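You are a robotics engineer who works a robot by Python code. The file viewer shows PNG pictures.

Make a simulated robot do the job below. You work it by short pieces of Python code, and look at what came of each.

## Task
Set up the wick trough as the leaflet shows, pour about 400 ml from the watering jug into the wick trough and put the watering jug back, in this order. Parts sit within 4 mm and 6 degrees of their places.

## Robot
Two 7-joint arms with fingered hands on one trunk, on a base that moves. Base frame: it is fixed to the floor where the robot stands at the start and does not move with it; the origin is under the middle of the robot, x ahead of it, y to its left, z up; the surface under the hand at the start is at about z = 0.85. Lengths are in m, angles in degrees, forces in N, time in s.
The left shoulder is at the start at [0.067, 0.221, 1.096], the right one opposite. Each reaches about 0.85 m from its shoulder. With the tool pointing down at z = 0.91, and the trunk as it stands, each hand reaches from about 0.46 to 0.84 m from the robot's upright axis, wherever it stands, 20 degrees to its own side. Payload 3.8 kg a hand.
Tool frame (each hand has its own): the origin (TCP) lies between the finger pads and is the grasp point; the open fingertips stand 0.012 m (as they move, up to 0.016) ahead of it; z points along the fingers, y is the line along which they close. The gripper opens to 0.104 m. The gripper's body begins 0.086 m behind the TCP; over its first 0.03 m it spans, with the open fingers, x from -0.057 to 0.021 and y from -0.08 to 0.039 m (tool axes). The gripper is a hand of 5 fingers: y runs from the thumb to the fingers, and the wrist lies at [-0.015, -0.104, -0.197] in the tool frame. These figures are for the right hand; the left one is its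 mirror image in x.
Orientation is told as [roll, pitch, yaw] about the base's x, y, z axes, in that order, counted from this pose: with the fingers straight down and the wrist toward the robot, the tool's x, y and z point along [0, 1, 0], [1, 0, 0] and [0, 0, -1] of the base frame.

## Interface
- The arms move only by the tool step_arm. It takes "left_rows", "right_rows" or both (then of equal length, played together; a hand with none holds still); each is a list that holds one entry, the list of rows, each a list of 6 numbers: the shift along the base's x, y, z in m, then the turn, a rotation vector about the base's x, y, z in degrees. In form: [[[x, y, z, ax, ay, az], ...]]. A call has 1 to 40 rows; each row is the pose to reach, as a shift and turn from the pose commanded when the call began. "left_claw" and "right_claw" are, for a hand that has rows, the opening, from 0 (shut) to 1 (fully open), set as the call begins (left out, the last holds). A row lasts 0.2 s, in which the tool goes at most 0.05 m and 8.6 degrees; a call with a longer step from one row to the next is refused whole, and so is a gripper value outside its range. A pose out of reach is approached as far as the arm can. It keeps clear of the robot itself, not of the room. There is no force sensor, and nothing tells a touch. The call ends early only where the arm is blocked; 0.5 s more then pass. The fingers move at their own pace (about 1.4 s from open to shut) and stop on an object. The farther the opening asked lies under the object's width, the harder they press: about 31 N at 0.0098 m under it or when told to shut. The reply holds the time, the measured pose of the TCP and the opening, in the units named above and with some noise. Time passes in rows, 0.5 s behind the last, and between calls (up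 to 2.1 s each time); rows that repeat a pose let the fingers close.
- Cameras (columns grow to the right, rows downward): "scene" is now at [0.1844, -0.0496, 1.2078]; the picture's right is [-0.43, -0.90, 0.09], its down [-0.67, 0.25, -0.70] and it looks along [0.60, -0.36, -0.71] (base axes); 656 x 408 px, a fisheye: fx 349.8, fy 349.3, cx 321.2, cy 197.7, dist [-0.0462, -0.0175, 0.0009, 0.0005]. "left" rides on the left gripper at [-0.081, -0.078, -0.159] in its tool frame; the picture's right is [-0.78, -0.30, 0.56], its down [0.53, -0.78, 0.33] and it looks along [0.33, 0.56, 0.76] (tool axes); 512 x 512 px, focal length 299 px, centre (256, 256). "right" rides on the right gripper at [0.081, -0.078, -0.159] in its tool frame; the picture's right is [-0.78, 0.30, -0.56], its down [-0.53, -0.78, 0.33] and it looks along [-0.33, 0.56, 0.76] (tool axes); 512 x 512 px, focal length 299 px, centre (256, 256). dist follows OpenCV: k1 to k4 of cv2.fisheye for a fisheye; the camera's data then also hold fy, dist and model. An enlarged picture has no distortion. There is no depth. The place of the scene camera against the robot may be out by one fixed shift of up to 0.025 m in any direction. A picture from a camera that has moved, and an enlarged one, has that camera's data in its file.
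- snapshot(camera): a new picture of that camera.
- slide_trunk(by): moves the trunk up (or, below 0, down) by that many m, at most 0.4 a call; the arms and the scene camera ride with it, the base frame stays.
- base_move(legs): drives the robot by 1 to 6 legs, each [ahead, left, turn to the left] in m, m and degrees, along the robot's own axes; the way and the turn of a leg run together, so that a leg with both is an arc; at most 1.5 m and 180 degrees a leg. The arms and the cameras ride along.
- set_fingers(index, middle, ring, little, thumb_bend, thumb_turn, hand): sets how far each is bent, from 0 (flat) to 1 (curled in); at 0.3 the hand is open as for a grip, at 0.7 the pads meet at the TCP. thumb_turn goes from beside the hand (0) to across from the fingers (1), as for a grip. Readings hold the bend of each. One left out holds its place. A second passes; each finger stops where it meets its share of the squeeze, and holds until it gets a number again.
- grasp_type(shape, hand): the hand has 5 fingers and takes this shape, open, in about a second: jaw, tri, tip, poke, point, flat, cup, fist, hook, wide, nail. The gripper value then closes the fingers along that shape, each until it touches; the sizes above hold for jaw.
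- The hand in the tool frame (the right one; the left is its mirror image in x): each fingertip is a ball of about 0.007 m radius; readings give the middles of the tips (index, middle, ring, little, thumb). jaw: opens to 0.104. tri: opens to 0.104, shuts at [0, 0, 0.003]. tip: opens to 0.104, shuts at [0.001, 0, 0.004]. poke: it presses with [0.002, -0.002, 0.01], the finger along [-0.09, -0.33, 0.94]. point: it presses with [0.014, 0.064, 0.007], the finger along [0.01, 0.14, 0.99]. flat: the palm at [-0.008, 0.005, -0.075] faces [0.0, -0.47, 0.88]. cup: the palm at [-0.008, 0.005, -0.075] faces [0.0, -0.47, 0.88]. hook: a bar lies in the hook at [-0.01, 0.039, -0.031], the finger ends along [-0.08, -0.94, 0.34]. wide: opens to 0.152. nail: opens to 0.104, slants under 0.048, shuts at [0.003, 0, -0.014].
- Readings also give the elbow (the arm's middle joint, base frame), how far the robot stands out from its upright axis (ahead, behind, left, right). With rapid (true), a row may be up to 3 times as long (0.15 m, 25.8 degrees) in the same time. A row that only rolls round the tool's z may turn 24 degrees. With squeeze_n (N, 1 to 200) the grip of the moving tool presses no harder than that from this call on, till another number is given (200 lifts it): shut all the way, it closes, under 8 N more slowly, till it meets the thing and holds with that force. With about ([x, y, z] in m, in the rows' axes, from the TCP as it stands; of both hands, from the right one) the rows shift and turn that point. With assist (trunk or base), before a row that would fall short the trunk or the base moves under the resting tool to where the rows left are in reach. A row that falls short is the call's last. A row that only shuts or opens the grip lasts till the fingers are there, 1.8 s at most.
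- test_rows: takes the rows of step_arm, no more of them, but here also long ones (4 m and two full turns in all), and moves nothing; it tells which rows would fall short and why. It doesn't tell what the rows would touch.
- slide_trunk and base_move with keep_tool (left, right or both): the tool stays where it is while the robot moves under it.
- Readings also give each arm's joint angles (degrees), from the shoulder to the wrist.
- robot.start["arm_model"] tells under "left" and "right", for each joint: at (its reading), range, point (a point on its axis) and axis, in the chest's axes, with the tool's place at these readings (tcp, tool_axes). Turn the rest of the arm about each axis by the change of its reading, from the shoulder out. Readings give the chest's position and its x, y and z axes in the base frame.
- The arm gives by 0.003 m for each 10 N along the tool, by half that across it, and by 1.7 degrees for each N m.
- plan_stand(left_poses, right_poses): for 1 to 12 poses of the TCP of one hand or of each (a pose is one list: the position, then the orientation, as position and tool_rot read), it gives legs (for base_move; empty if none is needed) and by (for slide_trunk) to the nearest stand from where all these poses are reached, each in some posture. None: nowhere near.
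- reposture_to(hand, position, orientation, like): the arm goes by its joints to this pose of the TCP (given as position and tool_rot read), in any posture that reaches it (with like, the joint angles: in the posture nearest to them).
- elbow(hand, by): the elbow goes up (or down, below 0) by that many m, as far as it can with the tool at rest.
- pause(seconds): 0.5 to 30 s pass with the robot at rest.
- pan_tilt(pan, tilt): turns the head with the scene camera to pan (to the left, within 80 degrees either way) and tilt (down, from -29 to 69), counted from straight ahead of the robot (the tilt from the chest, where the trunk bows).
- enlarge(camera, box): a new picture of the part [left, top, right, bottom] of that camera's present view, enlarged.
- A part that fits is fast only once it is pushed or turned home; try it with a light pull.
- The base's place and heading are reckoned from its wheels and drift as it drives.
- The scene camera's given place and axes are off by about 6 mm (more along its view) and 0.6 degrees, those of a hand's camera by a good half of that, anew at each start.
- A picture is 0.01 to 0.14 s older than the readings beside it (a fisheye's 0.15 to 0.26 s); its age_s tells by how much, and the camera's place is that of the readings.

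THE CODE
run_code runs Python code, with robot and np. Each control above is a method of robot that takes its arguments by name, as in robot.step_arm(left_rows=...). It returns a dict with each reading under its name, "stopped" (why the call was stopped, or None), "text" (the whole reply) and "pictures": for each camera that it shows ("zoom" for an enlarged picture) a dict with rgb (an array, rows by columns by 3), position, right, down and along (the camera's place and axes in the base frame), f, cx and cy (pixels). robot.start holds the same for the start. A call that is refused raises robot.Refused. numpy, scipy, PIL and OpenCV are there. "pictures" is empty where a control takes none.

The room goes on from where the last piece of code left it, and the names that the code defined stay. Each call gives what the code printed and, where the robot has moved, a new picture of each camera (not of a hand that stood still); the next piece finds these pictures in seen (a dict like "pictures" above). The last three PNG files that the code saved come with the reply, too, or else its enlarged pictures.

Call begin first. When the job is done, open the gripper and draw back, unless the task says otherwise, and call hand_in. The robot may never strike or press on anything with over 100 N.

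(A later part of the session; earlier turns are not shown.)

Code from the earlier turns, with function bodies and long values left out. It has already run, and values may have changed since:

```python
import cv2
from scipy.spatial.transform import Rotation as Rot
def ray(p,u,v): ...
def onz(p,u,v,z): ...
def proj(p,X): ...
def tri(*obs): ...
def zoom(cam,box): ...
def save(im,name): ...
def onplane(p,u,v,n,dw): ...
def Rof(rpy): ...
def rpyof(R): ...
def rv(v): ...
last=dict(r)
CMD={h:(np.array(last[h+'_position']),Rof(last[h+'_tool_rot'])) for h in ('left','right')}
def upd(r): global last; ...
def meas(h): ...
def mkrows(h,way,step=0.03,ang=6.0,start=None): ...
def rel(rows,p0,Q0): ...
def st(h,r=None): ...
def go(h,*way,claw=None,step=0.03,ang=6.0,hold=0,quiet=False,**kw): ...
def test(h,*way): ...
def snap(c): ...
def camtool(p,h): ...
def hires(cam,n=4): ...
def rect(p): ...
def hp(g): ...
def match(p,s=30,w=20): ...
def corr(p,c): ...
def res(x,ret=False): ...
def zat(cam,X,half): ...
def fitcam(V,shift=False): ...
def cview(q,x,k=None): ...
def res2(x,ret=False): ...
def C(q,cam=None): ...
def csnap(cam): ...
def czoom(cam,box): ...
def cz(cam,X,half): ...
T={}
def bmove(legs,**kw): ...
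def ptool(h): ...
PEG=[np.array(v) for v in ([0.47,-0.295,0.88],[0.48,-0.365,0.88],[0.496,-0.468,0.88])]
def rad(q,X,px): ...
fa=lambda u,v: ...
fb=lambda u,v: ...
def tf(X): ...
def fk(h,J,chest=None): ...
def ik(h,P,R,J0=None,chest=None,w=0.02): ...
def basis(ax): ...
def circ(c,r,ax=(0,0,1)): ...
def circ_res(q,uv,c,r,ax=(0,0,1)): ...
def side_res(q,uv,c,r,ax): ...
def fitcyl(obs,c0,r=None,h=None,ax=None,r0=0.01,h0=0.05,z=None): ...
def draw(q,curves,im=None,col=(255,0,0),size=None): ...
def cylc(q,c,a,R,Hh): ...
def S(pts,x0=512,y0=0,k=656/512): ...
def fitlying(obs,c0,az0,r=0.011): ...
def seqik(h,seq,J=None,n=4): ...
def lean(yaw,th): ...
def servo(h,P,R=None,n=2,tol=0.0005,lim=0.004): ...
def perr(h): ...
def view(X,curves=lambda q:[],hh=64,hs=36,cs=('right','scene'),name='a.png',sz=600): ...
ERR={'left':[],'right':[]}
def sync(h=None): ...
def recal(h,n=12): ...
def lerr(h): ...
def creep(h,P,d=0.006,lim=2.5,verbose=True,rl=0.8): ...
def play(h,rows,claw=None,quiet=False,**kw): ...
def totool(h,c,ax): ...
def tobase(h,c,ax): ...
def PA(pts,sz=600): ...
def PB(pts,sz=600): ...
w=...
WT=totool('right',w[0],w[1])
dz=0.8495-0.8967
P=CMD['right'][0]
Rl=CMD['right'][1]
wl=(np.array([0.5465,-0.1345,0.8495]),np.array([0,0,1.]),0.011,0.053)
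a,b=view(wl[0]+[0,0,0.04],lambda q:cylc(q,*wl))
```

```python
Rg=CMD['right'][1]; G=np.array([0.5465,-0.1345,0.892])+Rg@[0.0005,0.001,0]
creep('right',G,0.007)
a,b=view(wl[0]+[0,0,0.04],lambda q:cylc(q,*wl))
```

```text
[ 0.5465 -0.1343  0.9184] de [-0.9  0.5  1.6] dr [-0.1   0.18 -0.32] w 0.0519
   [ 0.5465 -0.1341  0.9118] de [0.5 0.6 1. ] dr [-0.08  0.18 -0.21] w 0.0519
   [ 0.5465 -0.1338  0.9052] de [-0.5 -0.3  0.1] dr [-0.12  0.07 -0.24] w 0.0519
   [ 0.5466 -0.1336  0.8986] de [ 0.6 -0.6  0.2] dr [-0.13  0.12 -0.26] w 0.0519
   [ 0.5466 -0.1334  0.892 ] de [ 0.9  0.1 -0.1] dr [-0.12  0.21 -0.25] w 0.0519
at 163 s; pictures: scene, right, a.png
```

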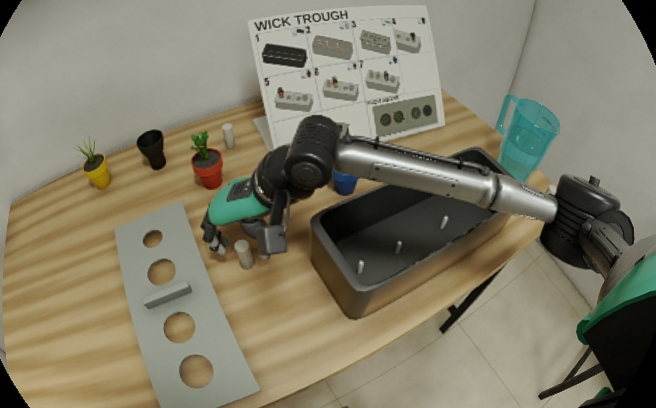

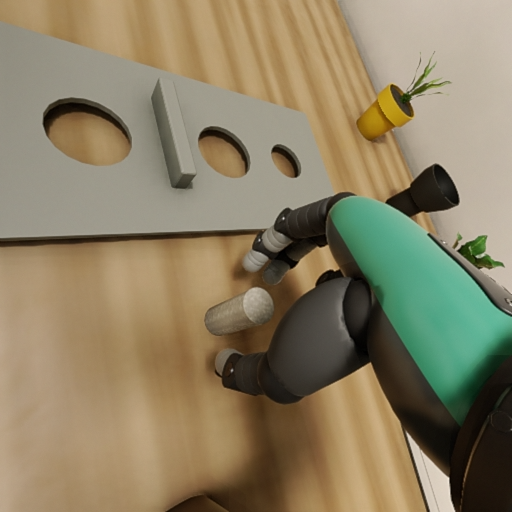

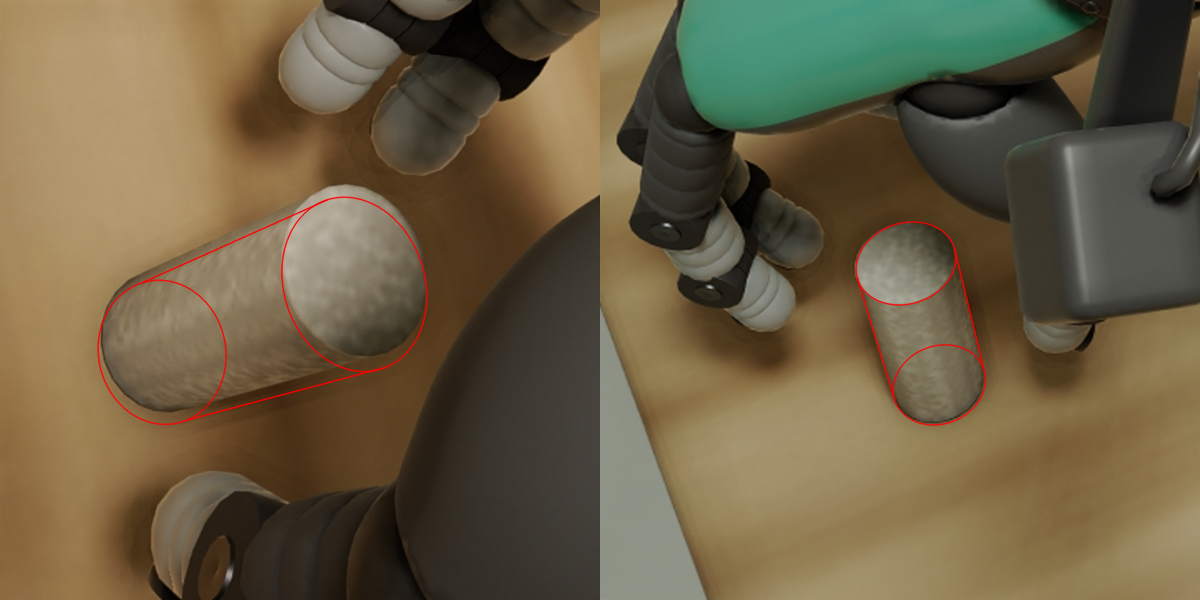

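```python
def sph(q,c,r): return circ(c,r,c-q['position'])
def tips(h,q,n=(0,1,4)):
    P,Q=ptool(h) if q['cam']==h else CMD[h]
    return [sph(q,P+Q@np.array(last[h+'_fingertips'][i]),0.007) for i in n]
a0,b0=view(wl[0]+[0,0,0.04],lambda q:tips('right',q),name='b.png')
go('right',(None,None),claw=0.0,hold=8,squeeze_n=15)
print(last['right_fingertips'])
WT=totool('right',wl[0]+Rg@[0,0.001,0],wl[1])
P=CMD['right'][0]
go('right',(P+[0,0,0.01],None,0.005),(P+[0,0,0.04],None,0.012),hold=2)
wl=(*tobase('right',*WT),0.011,0.053)
a,b=view(wl[0]+[0,0,0.035],lambda q:cylc(q,*wl))
```

```text
right pos [0.547, -0.1338, 0.8918] rot [0.0, 0.1, 59.8] w 0.0139 err mm [ 0.4 -0.4 -0.2] J [52.4, 44.0, -65.0, 111.9, 60.7, -57.9, 0.6] elb [0.3245, -0.503, 1.0764] stop None t 166.7
[[0.0088, 0.0129, 0.0043], [-0.0088, 0.0118, 0.0037], [-0.0249, -0.0058, -0.0652], [-0.0372, -0.0063, -0.0695], [-0.0007, -0.0158, 0.0027]]
right pos [0.5468, -0.1348, 0.9322] rot [0.0, 0.1, 59.8] w 0.0139 err mm [ 0.2 -1.4  0.2] J [56.3, 44.9, -63.6, 114.6, 64.2, -61.7, 2.4] elb [0.3284, -0.5081, 1.0916] stop None t 168.2
at 168 s; pictures: scene, right, b.png, a.png
```

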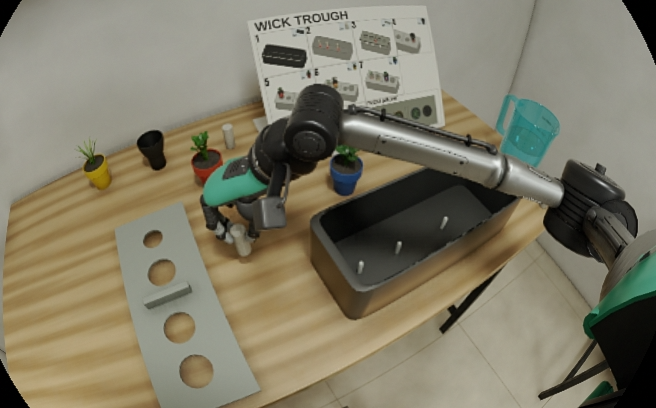

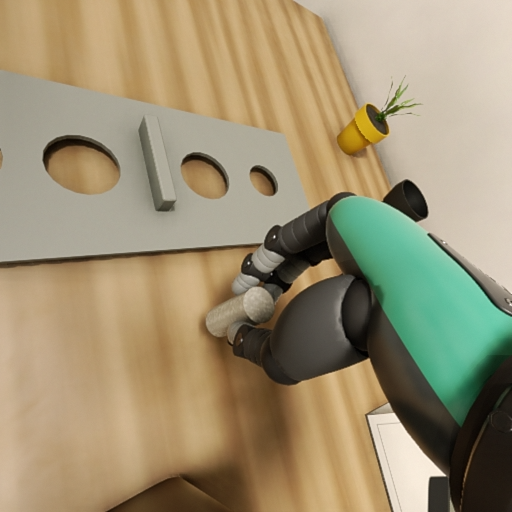

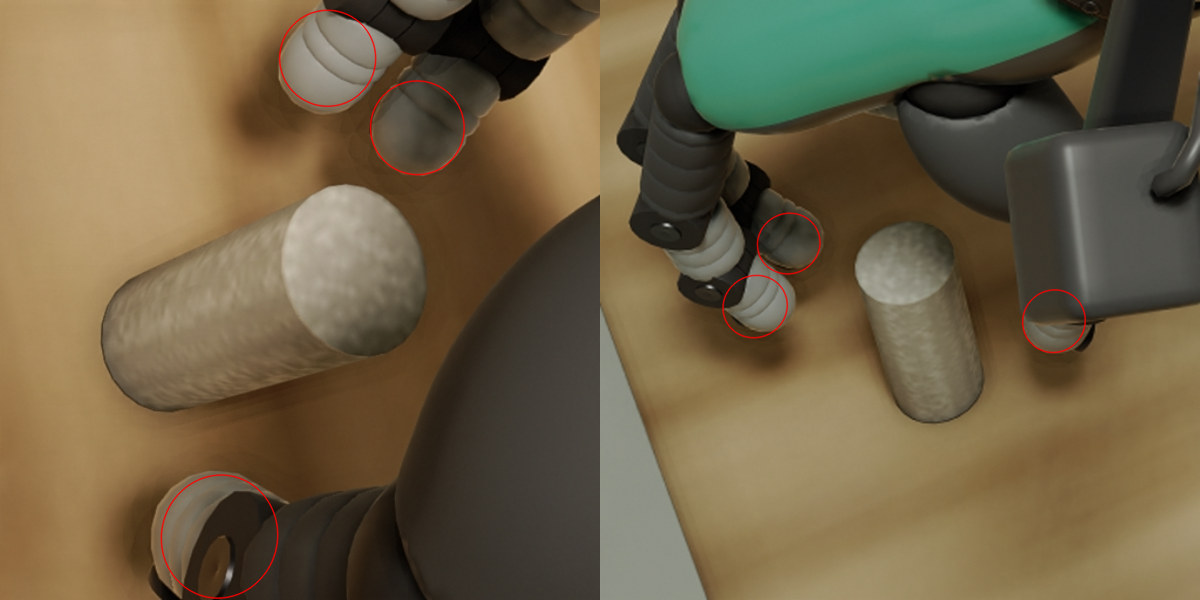

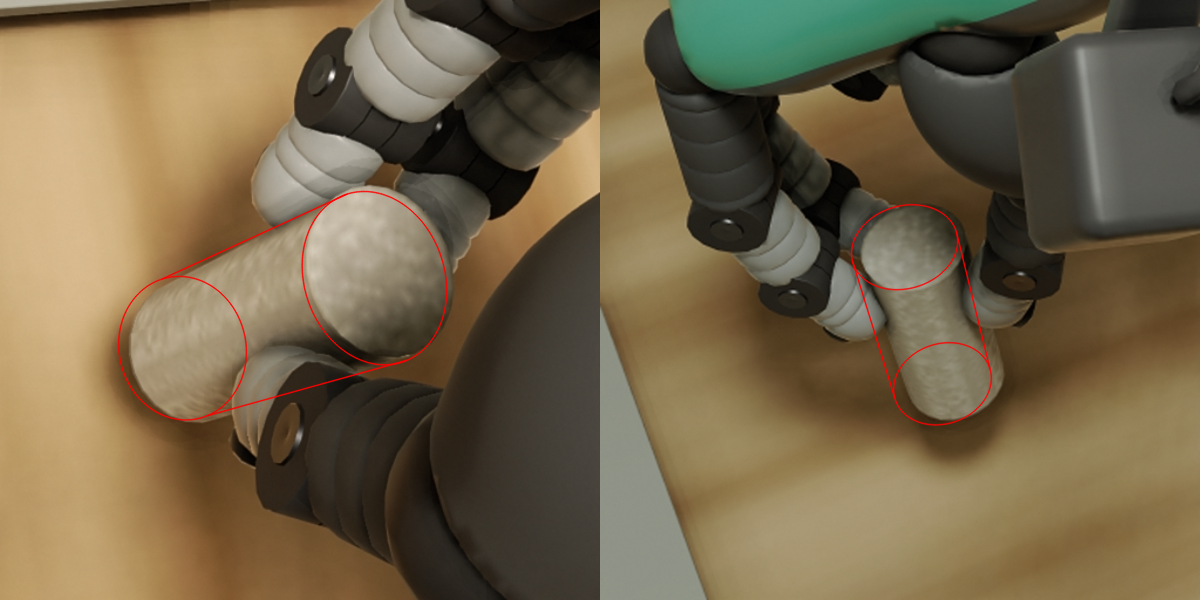

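```python
T['right']=(np.array([0.0812,-0.0785,-0.1586]),T['right'][1]); T['left']=(np.array([-0.0812,-0.0785,-0.1586]),T['left'][1])
def tcam(q,pose=None):
    h=q['cam']; P,Q=pose or CMD[h]; qq=dict(q); qq['position']=P+Q@T[h][0]; qq['right'],qq['down'],qq['along']=(Q@T[h][1]).T; qq['corr']=False
    return C(qq,h)
print(np.median(np.array(ERR['right'][-10:]),0)*([1000]*6+[1]*3))
at=tcam(a); print((at['position']-a['position'])*1000)
w=fitcyl([(at,'top',PA([(305,262),(365,185),(452,290),(395,357),(330,327),(420,212)])),(at,'side',PA([(250,237),(200,262),(225,412)])),(at,'bot',PA([(131,345),(148,297),(150,400),(190,420)])),
 (b,'top',PB([(915,206),(861,255),(905,290),(964,245)])),(b,'side',PB([(893,350),(902,382),(996,345)])),(b,'bot',PB([(952,420),(922,410),(988,405)]))],wl[0],r=0.011,h=0.053)
save(np.hstack([draw(q,cylc(q,*w),cv2.resize(q['rgb'],(600,600))) for q in (at,b)]),'a.png')
WT=totool('right',w[0],w[1]); print(WT)
```

```text
[ 0.2165 -0.2928  0.35    0.8564  0.7671  0.1022 -0.0939  0.1494 -0.2371]
[-0.9961 -0.1436 -0.495 ]
bottom [ 0.5432 -0.1355  0.898 ] top [ 0.5404 -0.1347  0.9509] tilt deg [-2.9568  0.8463] r 0.011 h 0.053 rms mm 0.89
(array([ 0.0019, -0.0035,  0.034 ]), array([ 0.0521, -0.013 , -0.9986]))
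at 168 s; pictures: a.png
```

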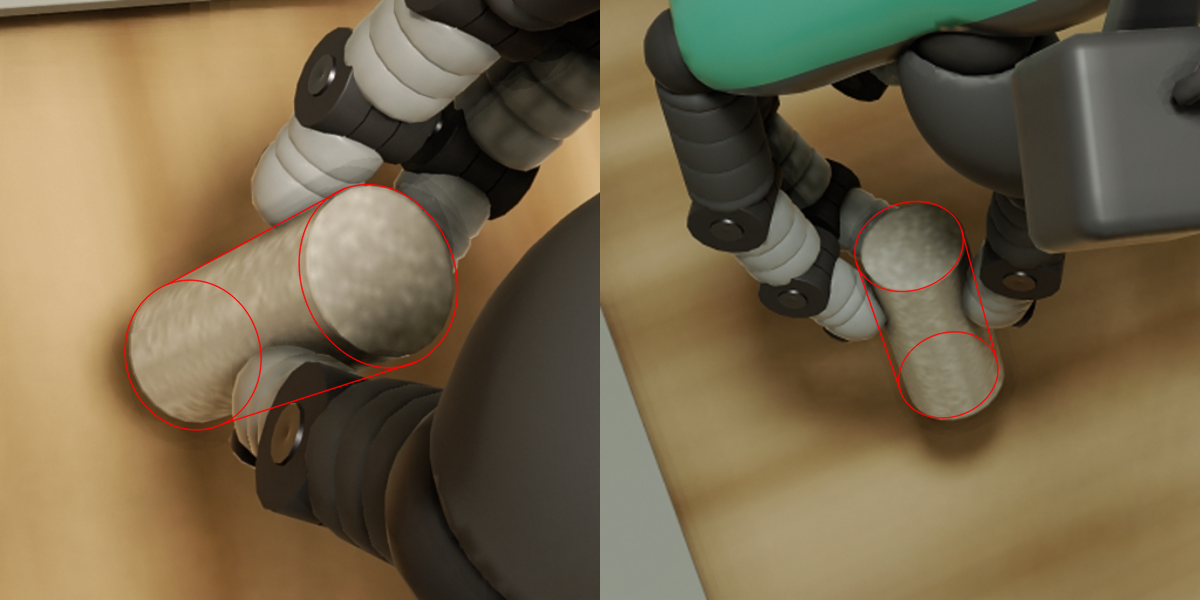

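```python
obsR=[(at,'top',PA([(305,262),(365,185),(452,290),(395,357),(330,327),(420,212)])),(at,'side',PA([(250,237),(200,262),(225,412)])),(at,'bot',PA([(131,345),(148,297),(150,400),(190,420)]))]
w=fitcyl(obsR,wl[0],r=0.011,h=0.053,z=wl[0][2]); WT=totool('right',w[0],w[1]); print(WT)
w=fitcyl(obsR,wl[0],r=0.011,h=0.053); print(totool('right',w[0],w[1]))
test('right',([0.55,-0.2,1.15],[0,0,60]),([0.55,-0.2,1.22],[0,-20,45]),([0.55,-0.2,1.22],[0,-20,100]))
test('right',([0.55,-0.2,1.15],[0,0,60]),([0.55,-0.2,1.22],[0,-30,-10]));
```

```text
bottom [ 0.5479 -0.1333  0.8895] top [ 0.5465 -0.1324  0.9425] tilt deg [-1.4713  0.937 ] r 0.011 h 0.053 rms mm 0.18
(array([-0.0011,  0.0007,  0.0425]), array([ 0.0304,  0.0013, -0.9995]))
bottom [ 0.5479 -0.1333  0.8895] top [ 0.5465 -0.1324  0.9424] tilt deg [-1.4646  0.9394] r 0.011 h 0.053 rms mm 0.18
(array([-0.0011,  0.0007,  0.0425]), array([ 0.0303,  0.0014, -0.9995]))
every row is in reach
right fingertips at the last pose, as now bent (base frame): [[0.539, -0.189, 1.221], [0.557, -0.186, 1.22], [0.579, -0.223, 1.279], [0.591, -0.222, 1.284], [0.552, -0.214, 1.212]]
every row is in reach
right fingertips at the last pose, as now bent (base frame): [[0.564, -0.194, 1.223], [0.56, -0.211, 1.222], [0.509, -0.219, 1.274], [0.505, -0.23, 1.278], [0.538, -0.198, 1.209]]
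at 168 s; pictures: scene
```

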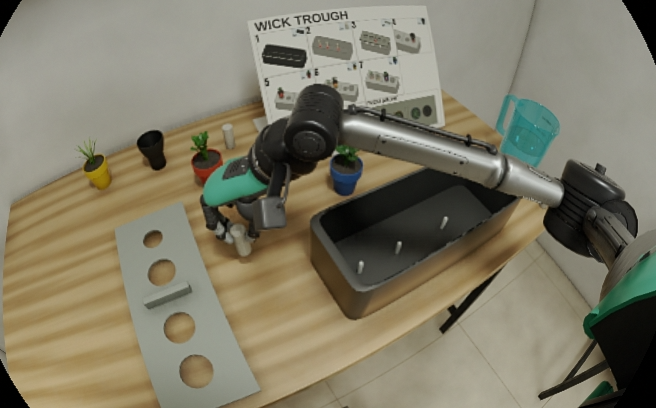

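```python
upd(robot.pan_tilt(pan=-15,tilt=20))
go('right',([0.55,-0.16,1.18],[0,-10,95]),hold=3)
wl=(*tobase('right',*WT),0.011,0.053); q1=cz('scene',wl[0]+wl[1]*0.028,40); i1=draw(q1,cylc(q1,*wl)+tips('right',q1)); pose1=CMD['right']
go('right',([0.55,-0.16,1.18],[0,-10,15]),hold=3)
wl=(*tobase('right',*WT),0.011,0.053); q2=cz('scene',wl[0]+wl[1]*0.028,40); i2=draw(q2,cylc(q2,*wl)+tips('right',q2)); pose2=CMD['right']
save(np.hstack([i1,i2]),'a.png')
```

```text
right pos [0.5498, -0.1611, 1.1812] rot [0.4, -10.0, 94.8] w 0.0141 err mm [-0.2 -1.1  1.2] J [77.8, 38.5, -45.0, 97.0, 110.6, -88.4, -34.9] elb [0.3827, -0.4853, 1.1713] stop None t 172.2
right pos [0.5498, -0.1606, 1.1808] rot [0.2, -10.0, 14.7] w 0.0141 err mm [-0.2 -0.6  0.8] J [88.6, 43.6, -58.0, 127.5, 60.8, -94.0, 59.9] elb [0.3713, -0.502, 1.2125] stop None t 175.8
at 176 s; pictures: scene, right, a.png
```

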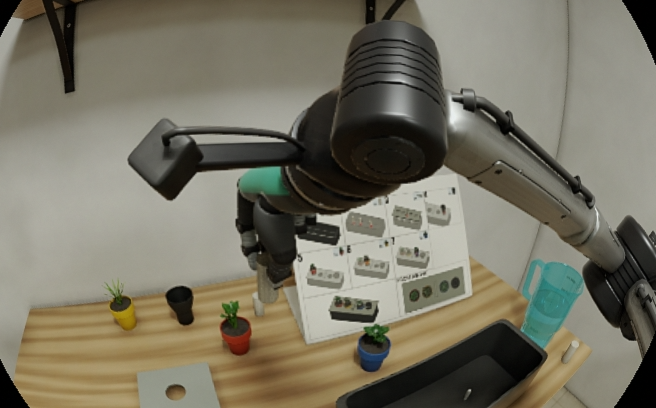

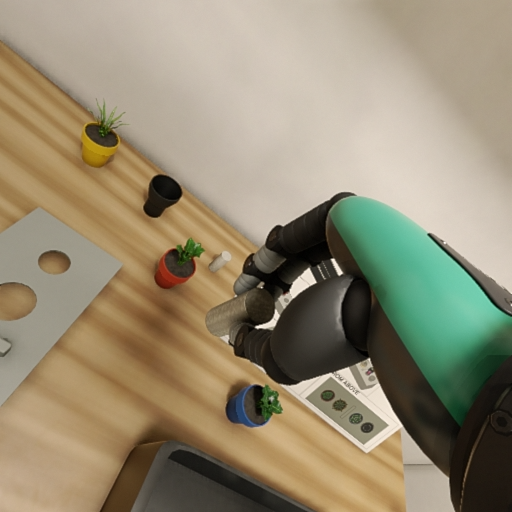

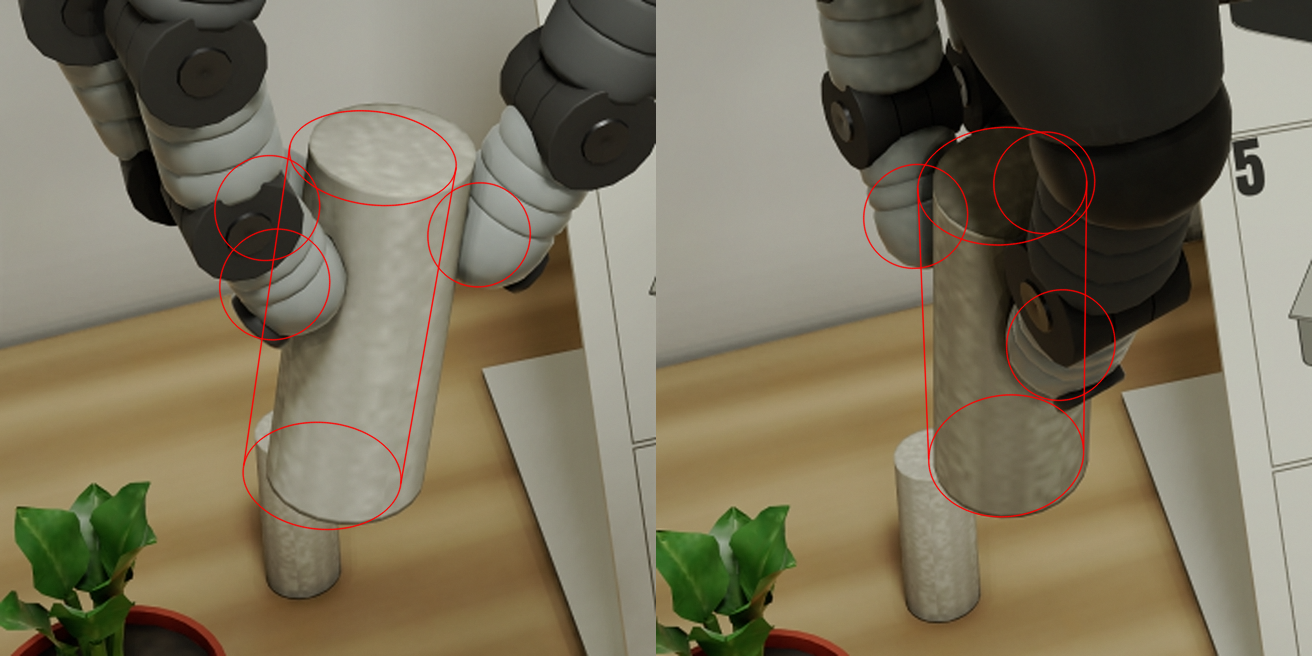

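```python
WT=(np.array([-0.0011,0.0002,0.0425]),np.array([0.015,0.0,-1.0]))
upd(robot.pan_tilt(pan=-45,tilt=48))
def upright(yaw,axt):
    R=Rof([0,0,yaw]); a_=R@axt/np.linalg.norm(axt); v=np.cross(a_,[0,0,1.]); return Rot.from_rotvec(v).as_matrix()@R
Ri=upright(12,WT[1])
def over(peg,dz): return peg+[0,0,dz]-Ri@WT[0]
test('right',(over(PEG[2],0.11),Ri),(over(PEG[2],-0.03),Ri))
go('right',([0.55,-0.3,1.10],Ri),(over(PEG[2],0.11),Ri),(over(PEG[2],0.06),Ri,0.015),hold=1)
creep('right',over(PEG[2],0.03),0.008)
def pegc(q,P): return [circ(P,0.0028)]+cylc(q,P-[0,0,0.026],np.array([0,0,1.]),0.0043,0.023)
def wv(i):
    global wl
    wl=(*tobase('right',*WT),0.011,0.053); X=(PEG[i]+wl[0])/2
    a=tcam(cz('right',X,50)); b=cz('scene',X,30)
    save(np.hstack([draw(q,cylc(q,*wl)+pegc(q,PEG[i]),cv2.resize(q['rgb'],(600,600))) for q in (a,b)]),'a.png'); return a,b
a,b=wv(2)
```

```text
every row is in reach
right fingertips at the last pose, as now bent (base frame): [[0.515, -0.459, 0.892], [0.518, -0.477, 0.893], [0.505, -0.496, 0.962], [0.507, -0.508, 0.967], [0.488, -0.473, 0.893]]
right pos [0.5021, -0.4715, 0.9847] rot [0.9, 0.2, 12.0] w 0.0141 err mm [-1.8 -2.  -1.7] J [60.2, 107.1, -67.7, 128.4, 81.7, -39.9, 16.8] elb [0.0975, -0.6068, 1.2621] stop None t 181.0
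   [ 0.5039 -0.4695  0.9789] de [-2.3 -1.2 -0.2] dr [-0.11  0.1   0.04] w 0.0141
contact?
at 182 s; pictures: scene, right, a.png
```

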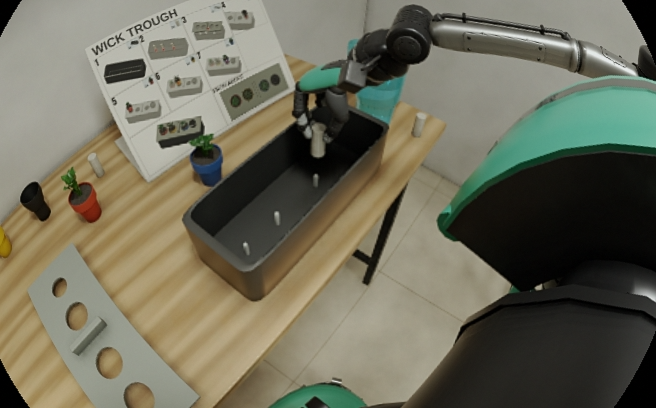

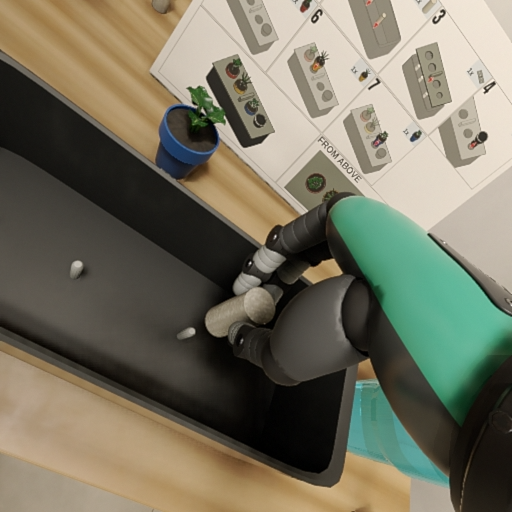

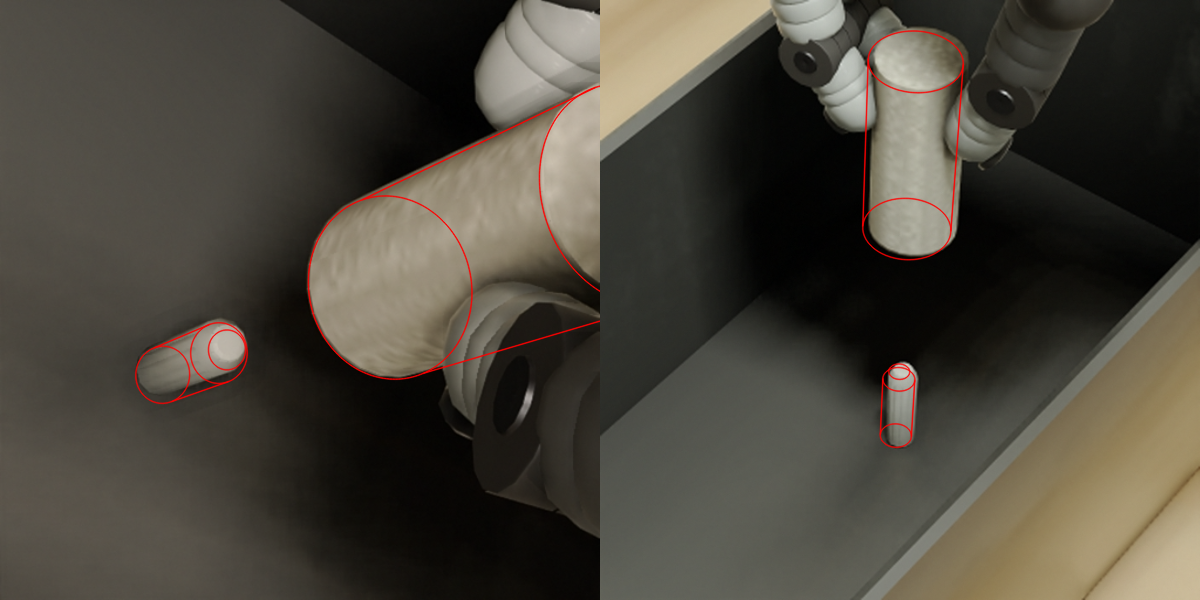

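```python
def creep(h,P,d=0.006,lim=2.5,verbose=True,rl=0.7,base=None):
    p0=CMD[h][0]; P=np.array(P,float); n=max(1,int(np.ceil(np.linalg.norm(P-p0)/d-1e-6)))
    E=np.median(np.array(ERR[h][-3:]),0) if base is None else base; e0=(E[:3]+E[3:6])*500; r0=E[6:]
    for i in range(1,n+1):
        go(h,(p0+(P-p0)*i/n,None),hold=1,quiet=True); e,r_=lerr(h); e=e-e0; r_=r_-r0
        if verbose: print('  ',CMD[h][0],'de',e.round(1),'dr',r_.round(2),'w',last[h+'_width'])
        if np.linalg.norm(e)>lim or np.linalg.norm(r_)>rl: print('contact?'); return False
    return True
def base(h,n=4): return np.median(np.array(ERR[h][-n:]),0)
creep('right',over(PEG[2],0.029),0.008,base=base('right',2))
a,b=wv(2)
save(np.hstack([cv2.resize(q['rgb'],(600,600)) for q in (a,b)]),'b.png')
```

```text
[ 0.5039 -0.4695  0.971 ] de [0.1 0.7 1.8] dr [-0.03  0.03 -0.07] w 0.0144
   [ 0.5039 -0.4695  0.9632] de [1.1 0.9 1.4] dr [ 0.01 -0.13  0.05] w 0.0144
   [ 0.5039 -0.4695  0.9554] de [0.7 1.7 1.7] dr [ 0.05 -0.03  0.  ] w 0.0144
at 184 s; pictures: scene, right, a.png, b.png
```

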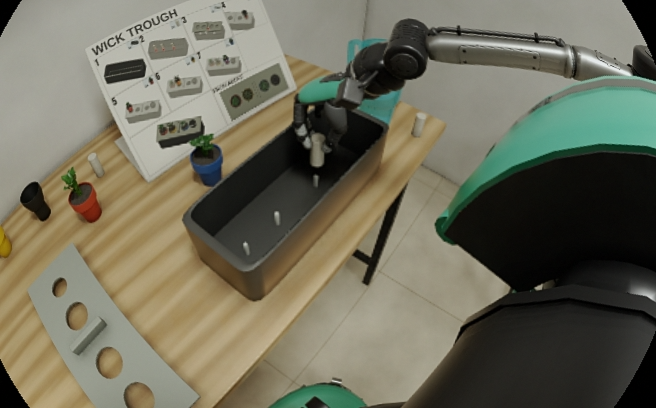

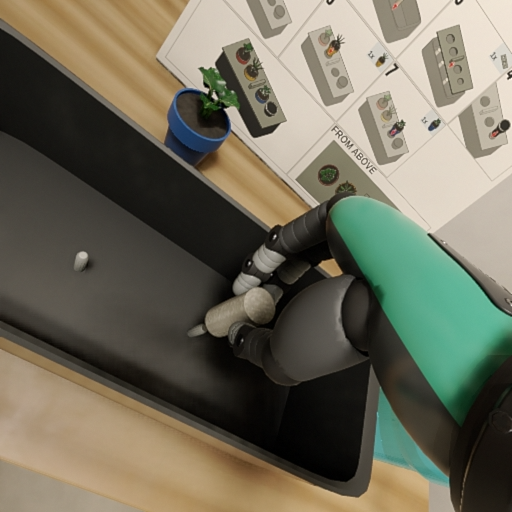

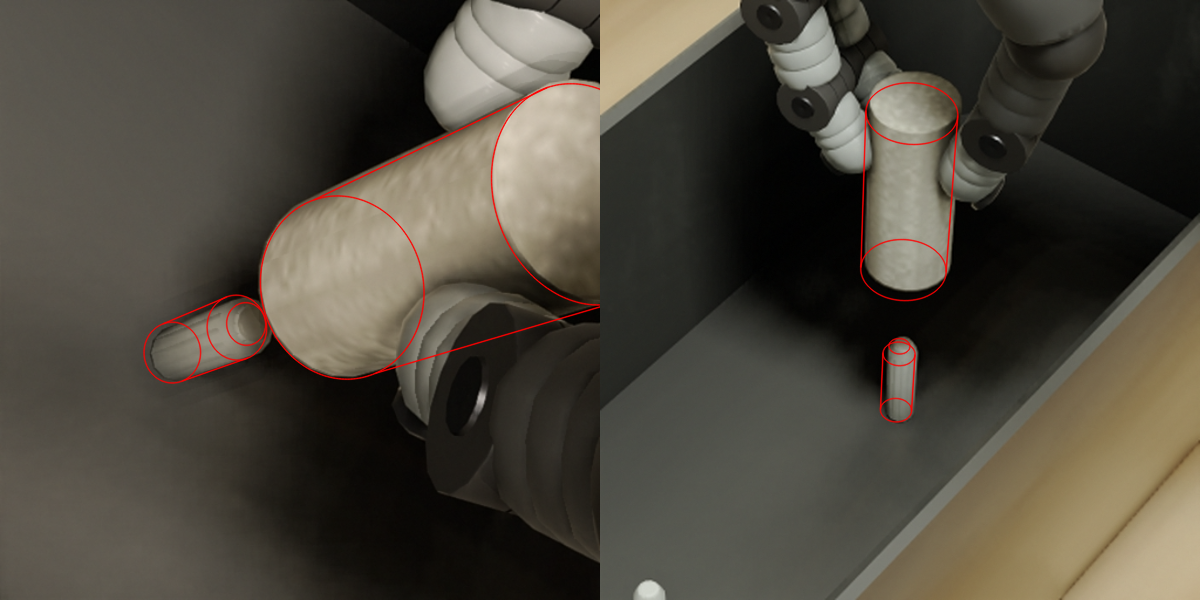

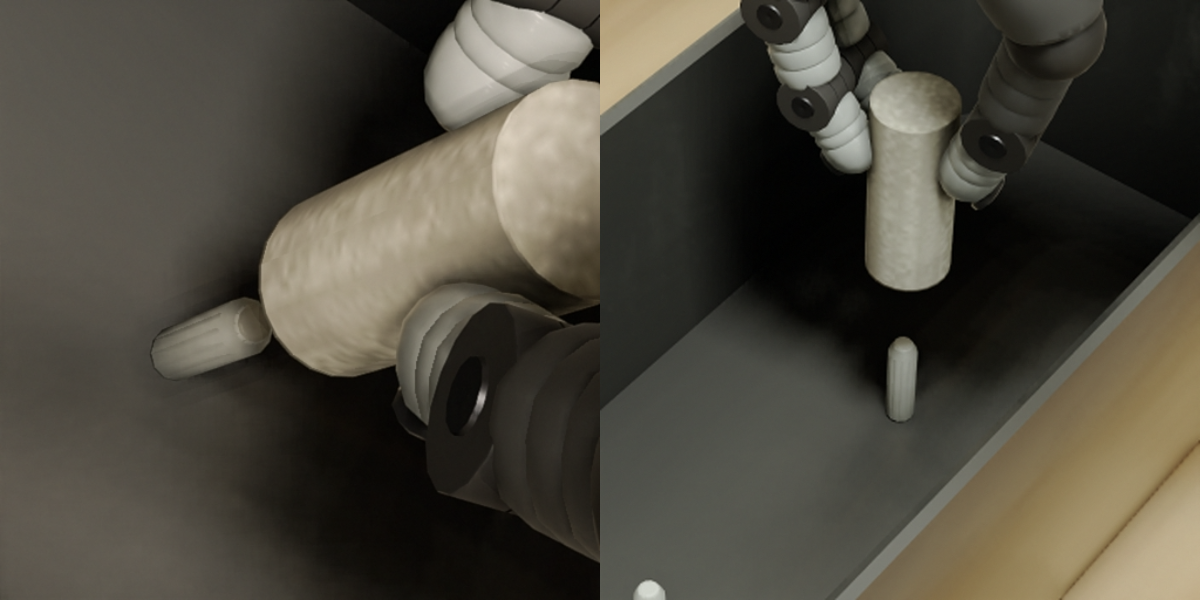

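```python
creep('right',over(PEG[2],0.003),0.007)
B0=base('right',4)
creep('right',over(PEG[2],-0.009),0.003,base=B0)
a,b=wv(2)
```

```text
[ 0.5039 -0.4695  0.9489] de [-0.4 -1.2 -0.4] dr [-0.04  0.07  0.01] w 0.0144
   [ 0.5039 -0.4695  0.9424] de [-0.4 -0.5 -0.8] dr [-0.01  0.01  0.08] w 0.0144
   [ 0.5039 -0.4695  0.9359] de [ 1.1 -0.9 -0. ] dr [-0.04 -0.04  0.05] w 0.0144
   [ 0.5039 -0.4695  0.9294] de [-0.3 -0.7 -0.1] dr [0.07 0.17 0.05] w 0.0144
   [ 0.5039 -0.4695  0.9264] de [ 1.5 -1.  -0.4] dr [-0.04  0.   -0.12] w 0.0144
   [ 0.5039 -0.4695  0.9234] de [ 1.5 -0.6 -0.2] dr [ 0.01 -0.01 -0.03] w 0.0144
   [ 0.5039 -0.4695  0.9204] de [0.8 0.9 0. ] dr [-0.05 -0.08 -0.09] w 0.0144
   [ 0.5039 -0.4695  0.9174] de [ 1.1 -0.2 -0.9] dr [-0.08  0.07 -0.12] w 0.0144
at 188 s; pictures: scene, right, a.png
```

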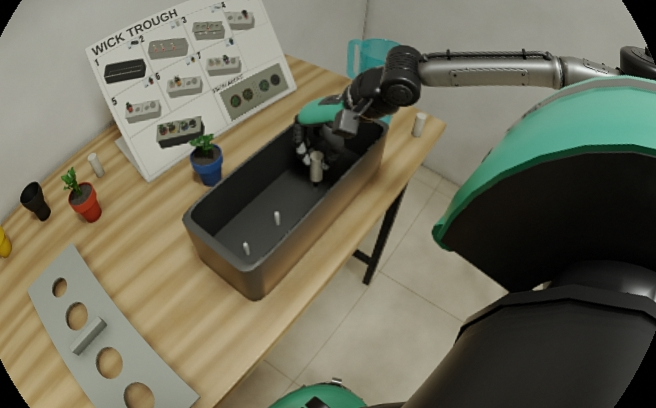

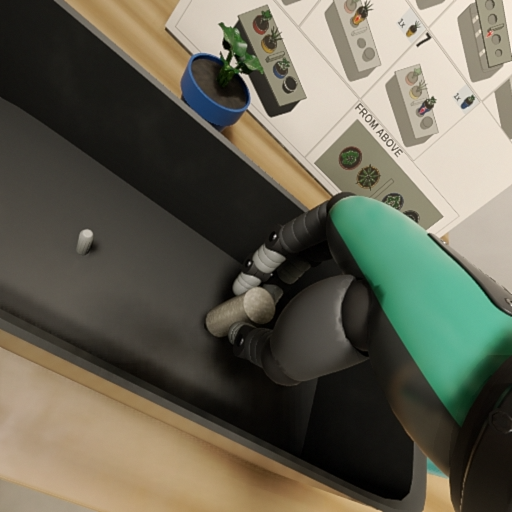

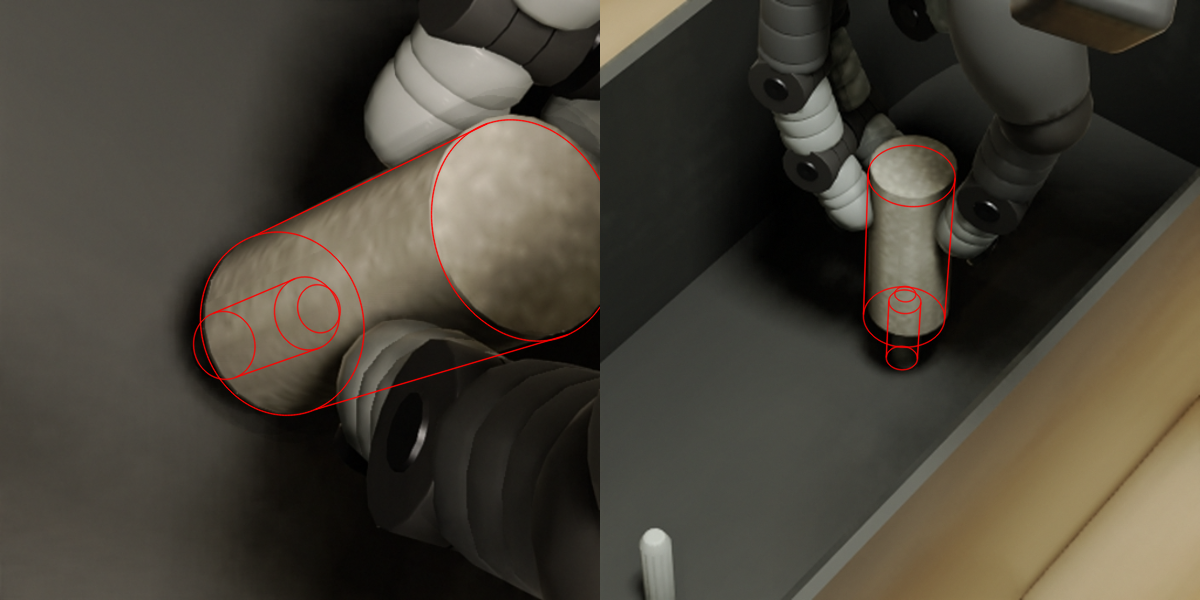

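```python
B0=base('right',4)
creep('right',over(PEG[2],-0.030),0.003,base=B0,lim=2.8)
a,b=wv(2); print(last['right_fingertips'])
```

```text
[ 0.5039 -0.4695  0.9144] de [-0.9  0.5  0.6] dr [ 0.12 -0.02  0.07] w 0.0144
   [ 0.5039 -0.4695  0.9114] de [-0.4  0.6 -0.5] dr [ 0.02  0.01 -0.  ] w 0.0144
   [ 0.5039 -0.4695  0.9084] de [0.6 0.9 0.4] dr [ 0.05 -0.09  0.07] w 0.0144
   [ 0.5039 -0.4695  0.9054] de [ 0.4 -0.1  0.4] dr [0.07 0.01 0.03] w 0.0144
   [ 0.5039 -0.4695  0.9024] de [-1.1  0.5  0.1] dr [-0.02 -0.05  0.09] w 0.0144
   [ 0.5039 -0.4695  0.8994] de [-0.4  0.8  1.1] dr [ 0.01 -0.09  0.08] w 0.0138
   [ 0.5039 -0.4695  0.8964] de [0.  1.  0.5] dr [ 0.07 -0.09  0.  ] w 0.0137
[[0.0078, 0.0119, 0.0037], [-0.0104, 0.011, 0.0034], [-0.0245, -0.0038, -0.0662], [-0.0375, -0.0052, -0.071], [-0.0008, -0.016, 0.0032]]
at 192 s; pictures: scene, right, a.png
```

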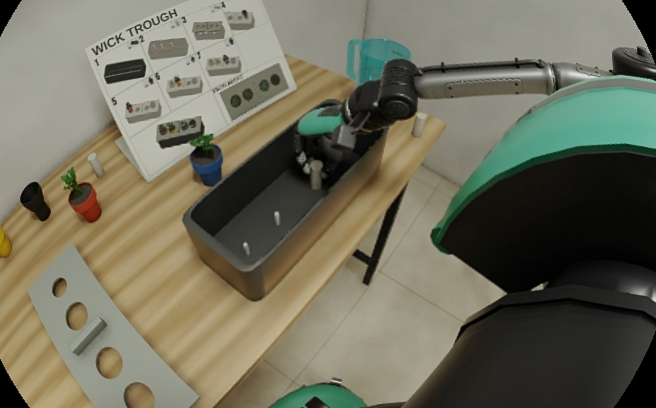

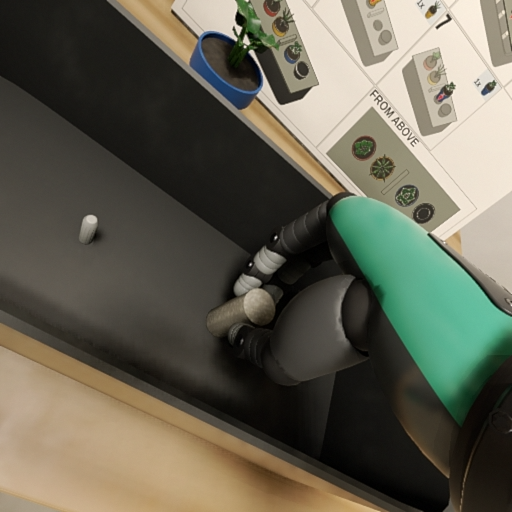

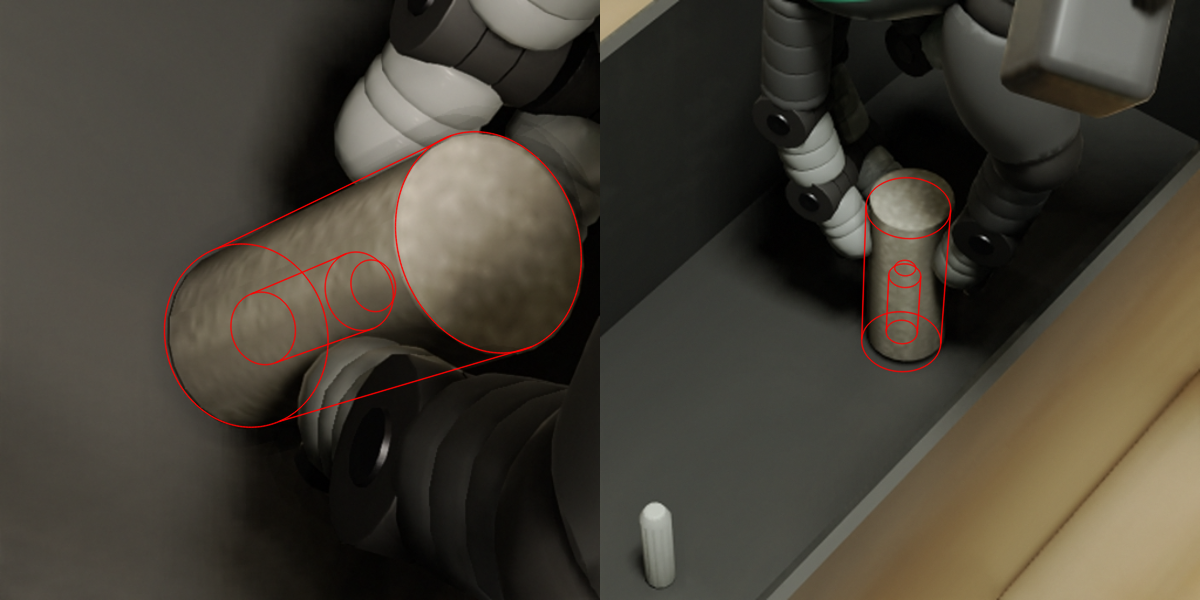

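```python
creep('right',over(PEG[2],-0.034),0.002,base=B0,lim=3.5)
a,b=wv(2); print(last['right_fingertips'])
```

```text
[ 0.5039 -0.4695  0.8944] de [0.1 1.  2.3] dr [ 0.04 -0.19 -0.01] w 0.0137
   [ 0.5039 -0.4695  0.8924] de [1.1 0.4 4.7] dr [ 0.01 -0.33 -0.02] w 0.0133
contact?
[[0.0089, 0.0126, 0.0028], [-0.0095, 0.0113, 0.0027], [-0.0245, -0.0038, -0.0662], [-0.0375, -0.0052, -0.071], [-0.0002, -0.0161, 0.0034]]
at 193 s; pictures: scene, a.png
```

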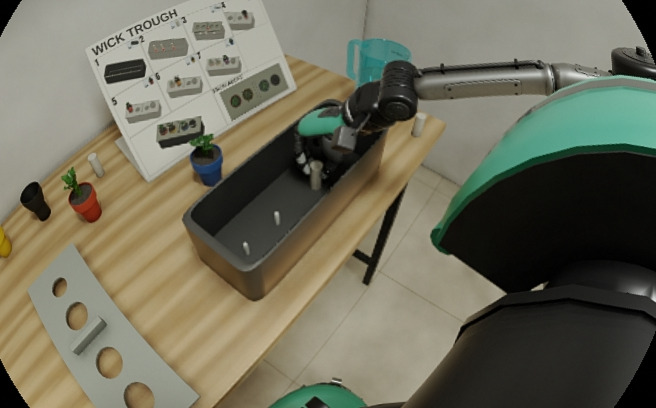

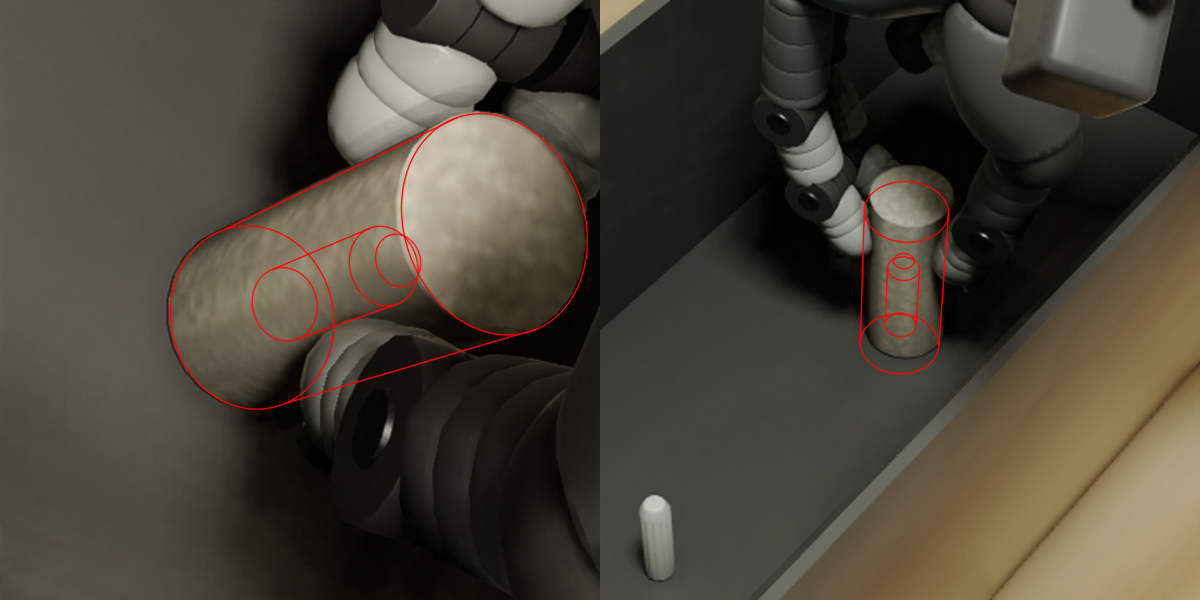

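```python
go('right',(over(PEG[2],-0.0305),None),hold=1,quiet=True)
go('right',(None,None),claw=0.36,hold=6)
go('right',(over(PEG[2],0.0),None,0.008),(over(PEG[2],0.10),None,0.02),hold=2)
ws=lambda i:(np.r_[PEG[i][:2],0.855],np.array([0,0,1.]),0.011,0.053)
a,b=view(PEG[2],lambda q:cylc(q,*ws(2)),hh=50,hs=30)
W3=np.array([0.456,-0.749,0.88]); c_=cz('scene',W3,28); save(c_['rgb'],'b.png')
```

```text
right pos [0.5044, -0.4715, 0.8973] rot [0.7, 0.1, 11.9] w 0.0377 err mm [ 0.5 -2.   1.4] J [53.0, 100.4, -75.9, 123.6, 64.0, -29.0, 26.8] elb [0.1293, -0.611, 1.2404] stop None t 196.4
right pos [0.5029, -0.4702, 1.0272] rot [0.7, 0.1, 11.9] w 0.0377 err mm [-1.  -0.7  0.8] J [63.2, 108.7, -62.4, 128.8, 88.5, -46.2, 14.1] elb [0.091, -0.6054, 1.2641] stop None t 198.8
at 199 s; pictures: scene, right, a.png, b.png
```

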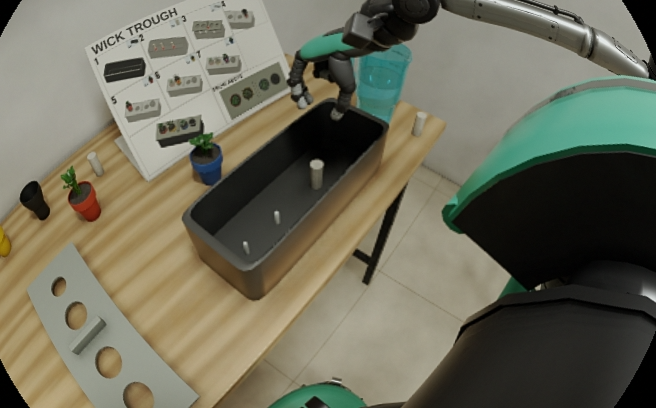

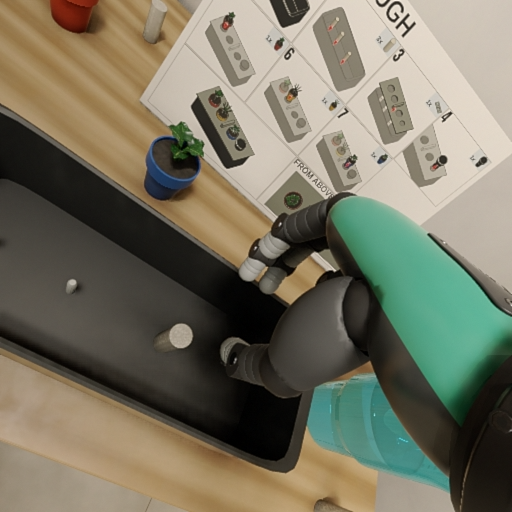

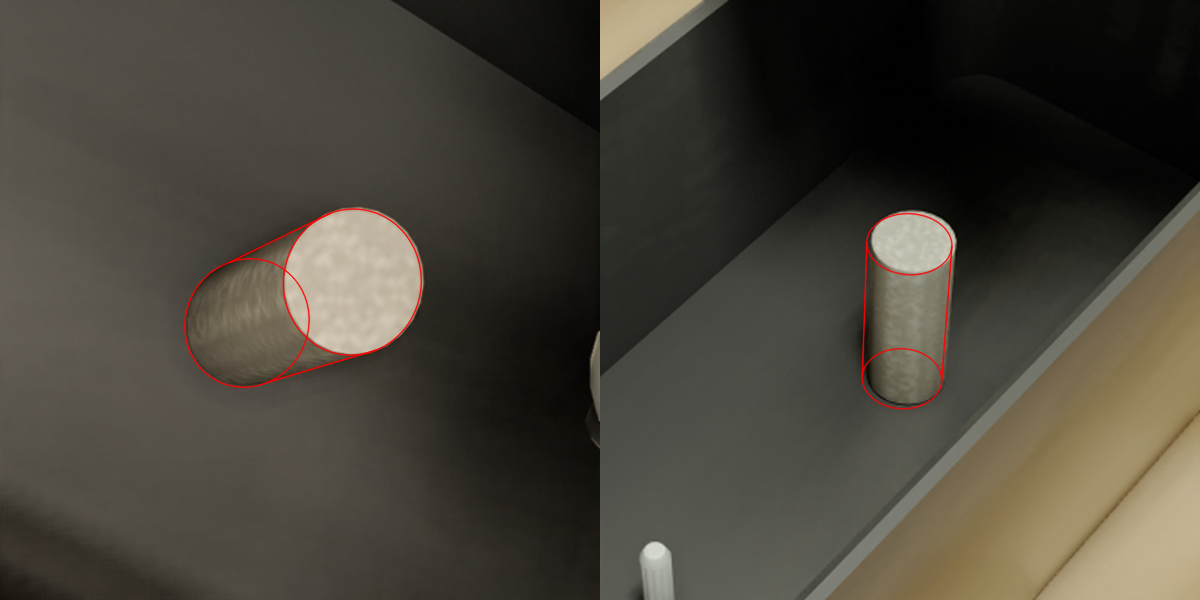

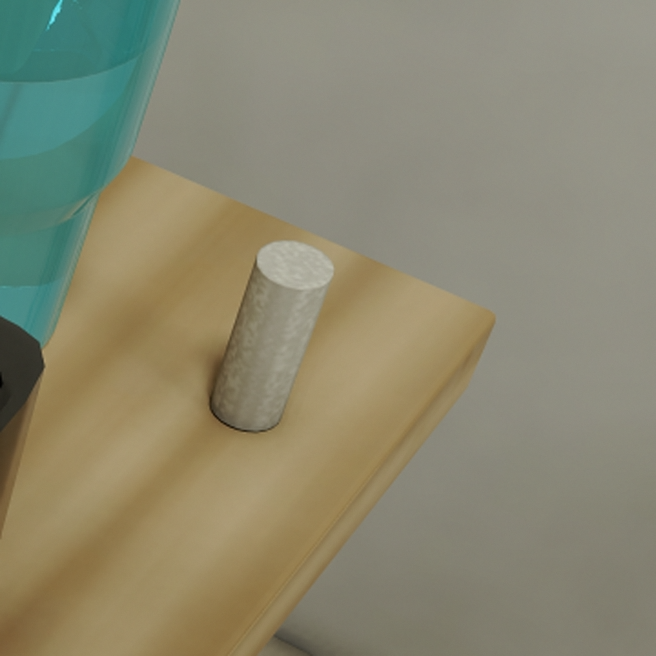

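```python
print(onz(c_,295,264,0.9025))
go('right',([0.47,-0.50,1.13],[0,0,10]),([0.42,-0.76,1.14],[0,0,-15]),hold=2)
JA=cz('right',[0.54,-0.74,0.94],128); JB=cz('scene',[0.56,-0.74,0.94],60)
save(np.hstack([cv2.resize(q['rgb'],(800,800)) for q in (JA,JB)]),'a.png')
```

```text
[ 0.4704 -0.7452  0.9025]
right pos [0.418, -0.7599, 1.1393] rot [0.1, -0.1, -15.1] w 0.0377 err mm [-2.   0.1 -0.7] J [72.8, 120.0, -62.0, 91.5, 107.7, -62.5, -11.0] elb [0.0317, -0.5871, 1.2767] stop None t 202.0
at 202 s; pictures: scene, right, a.png
```

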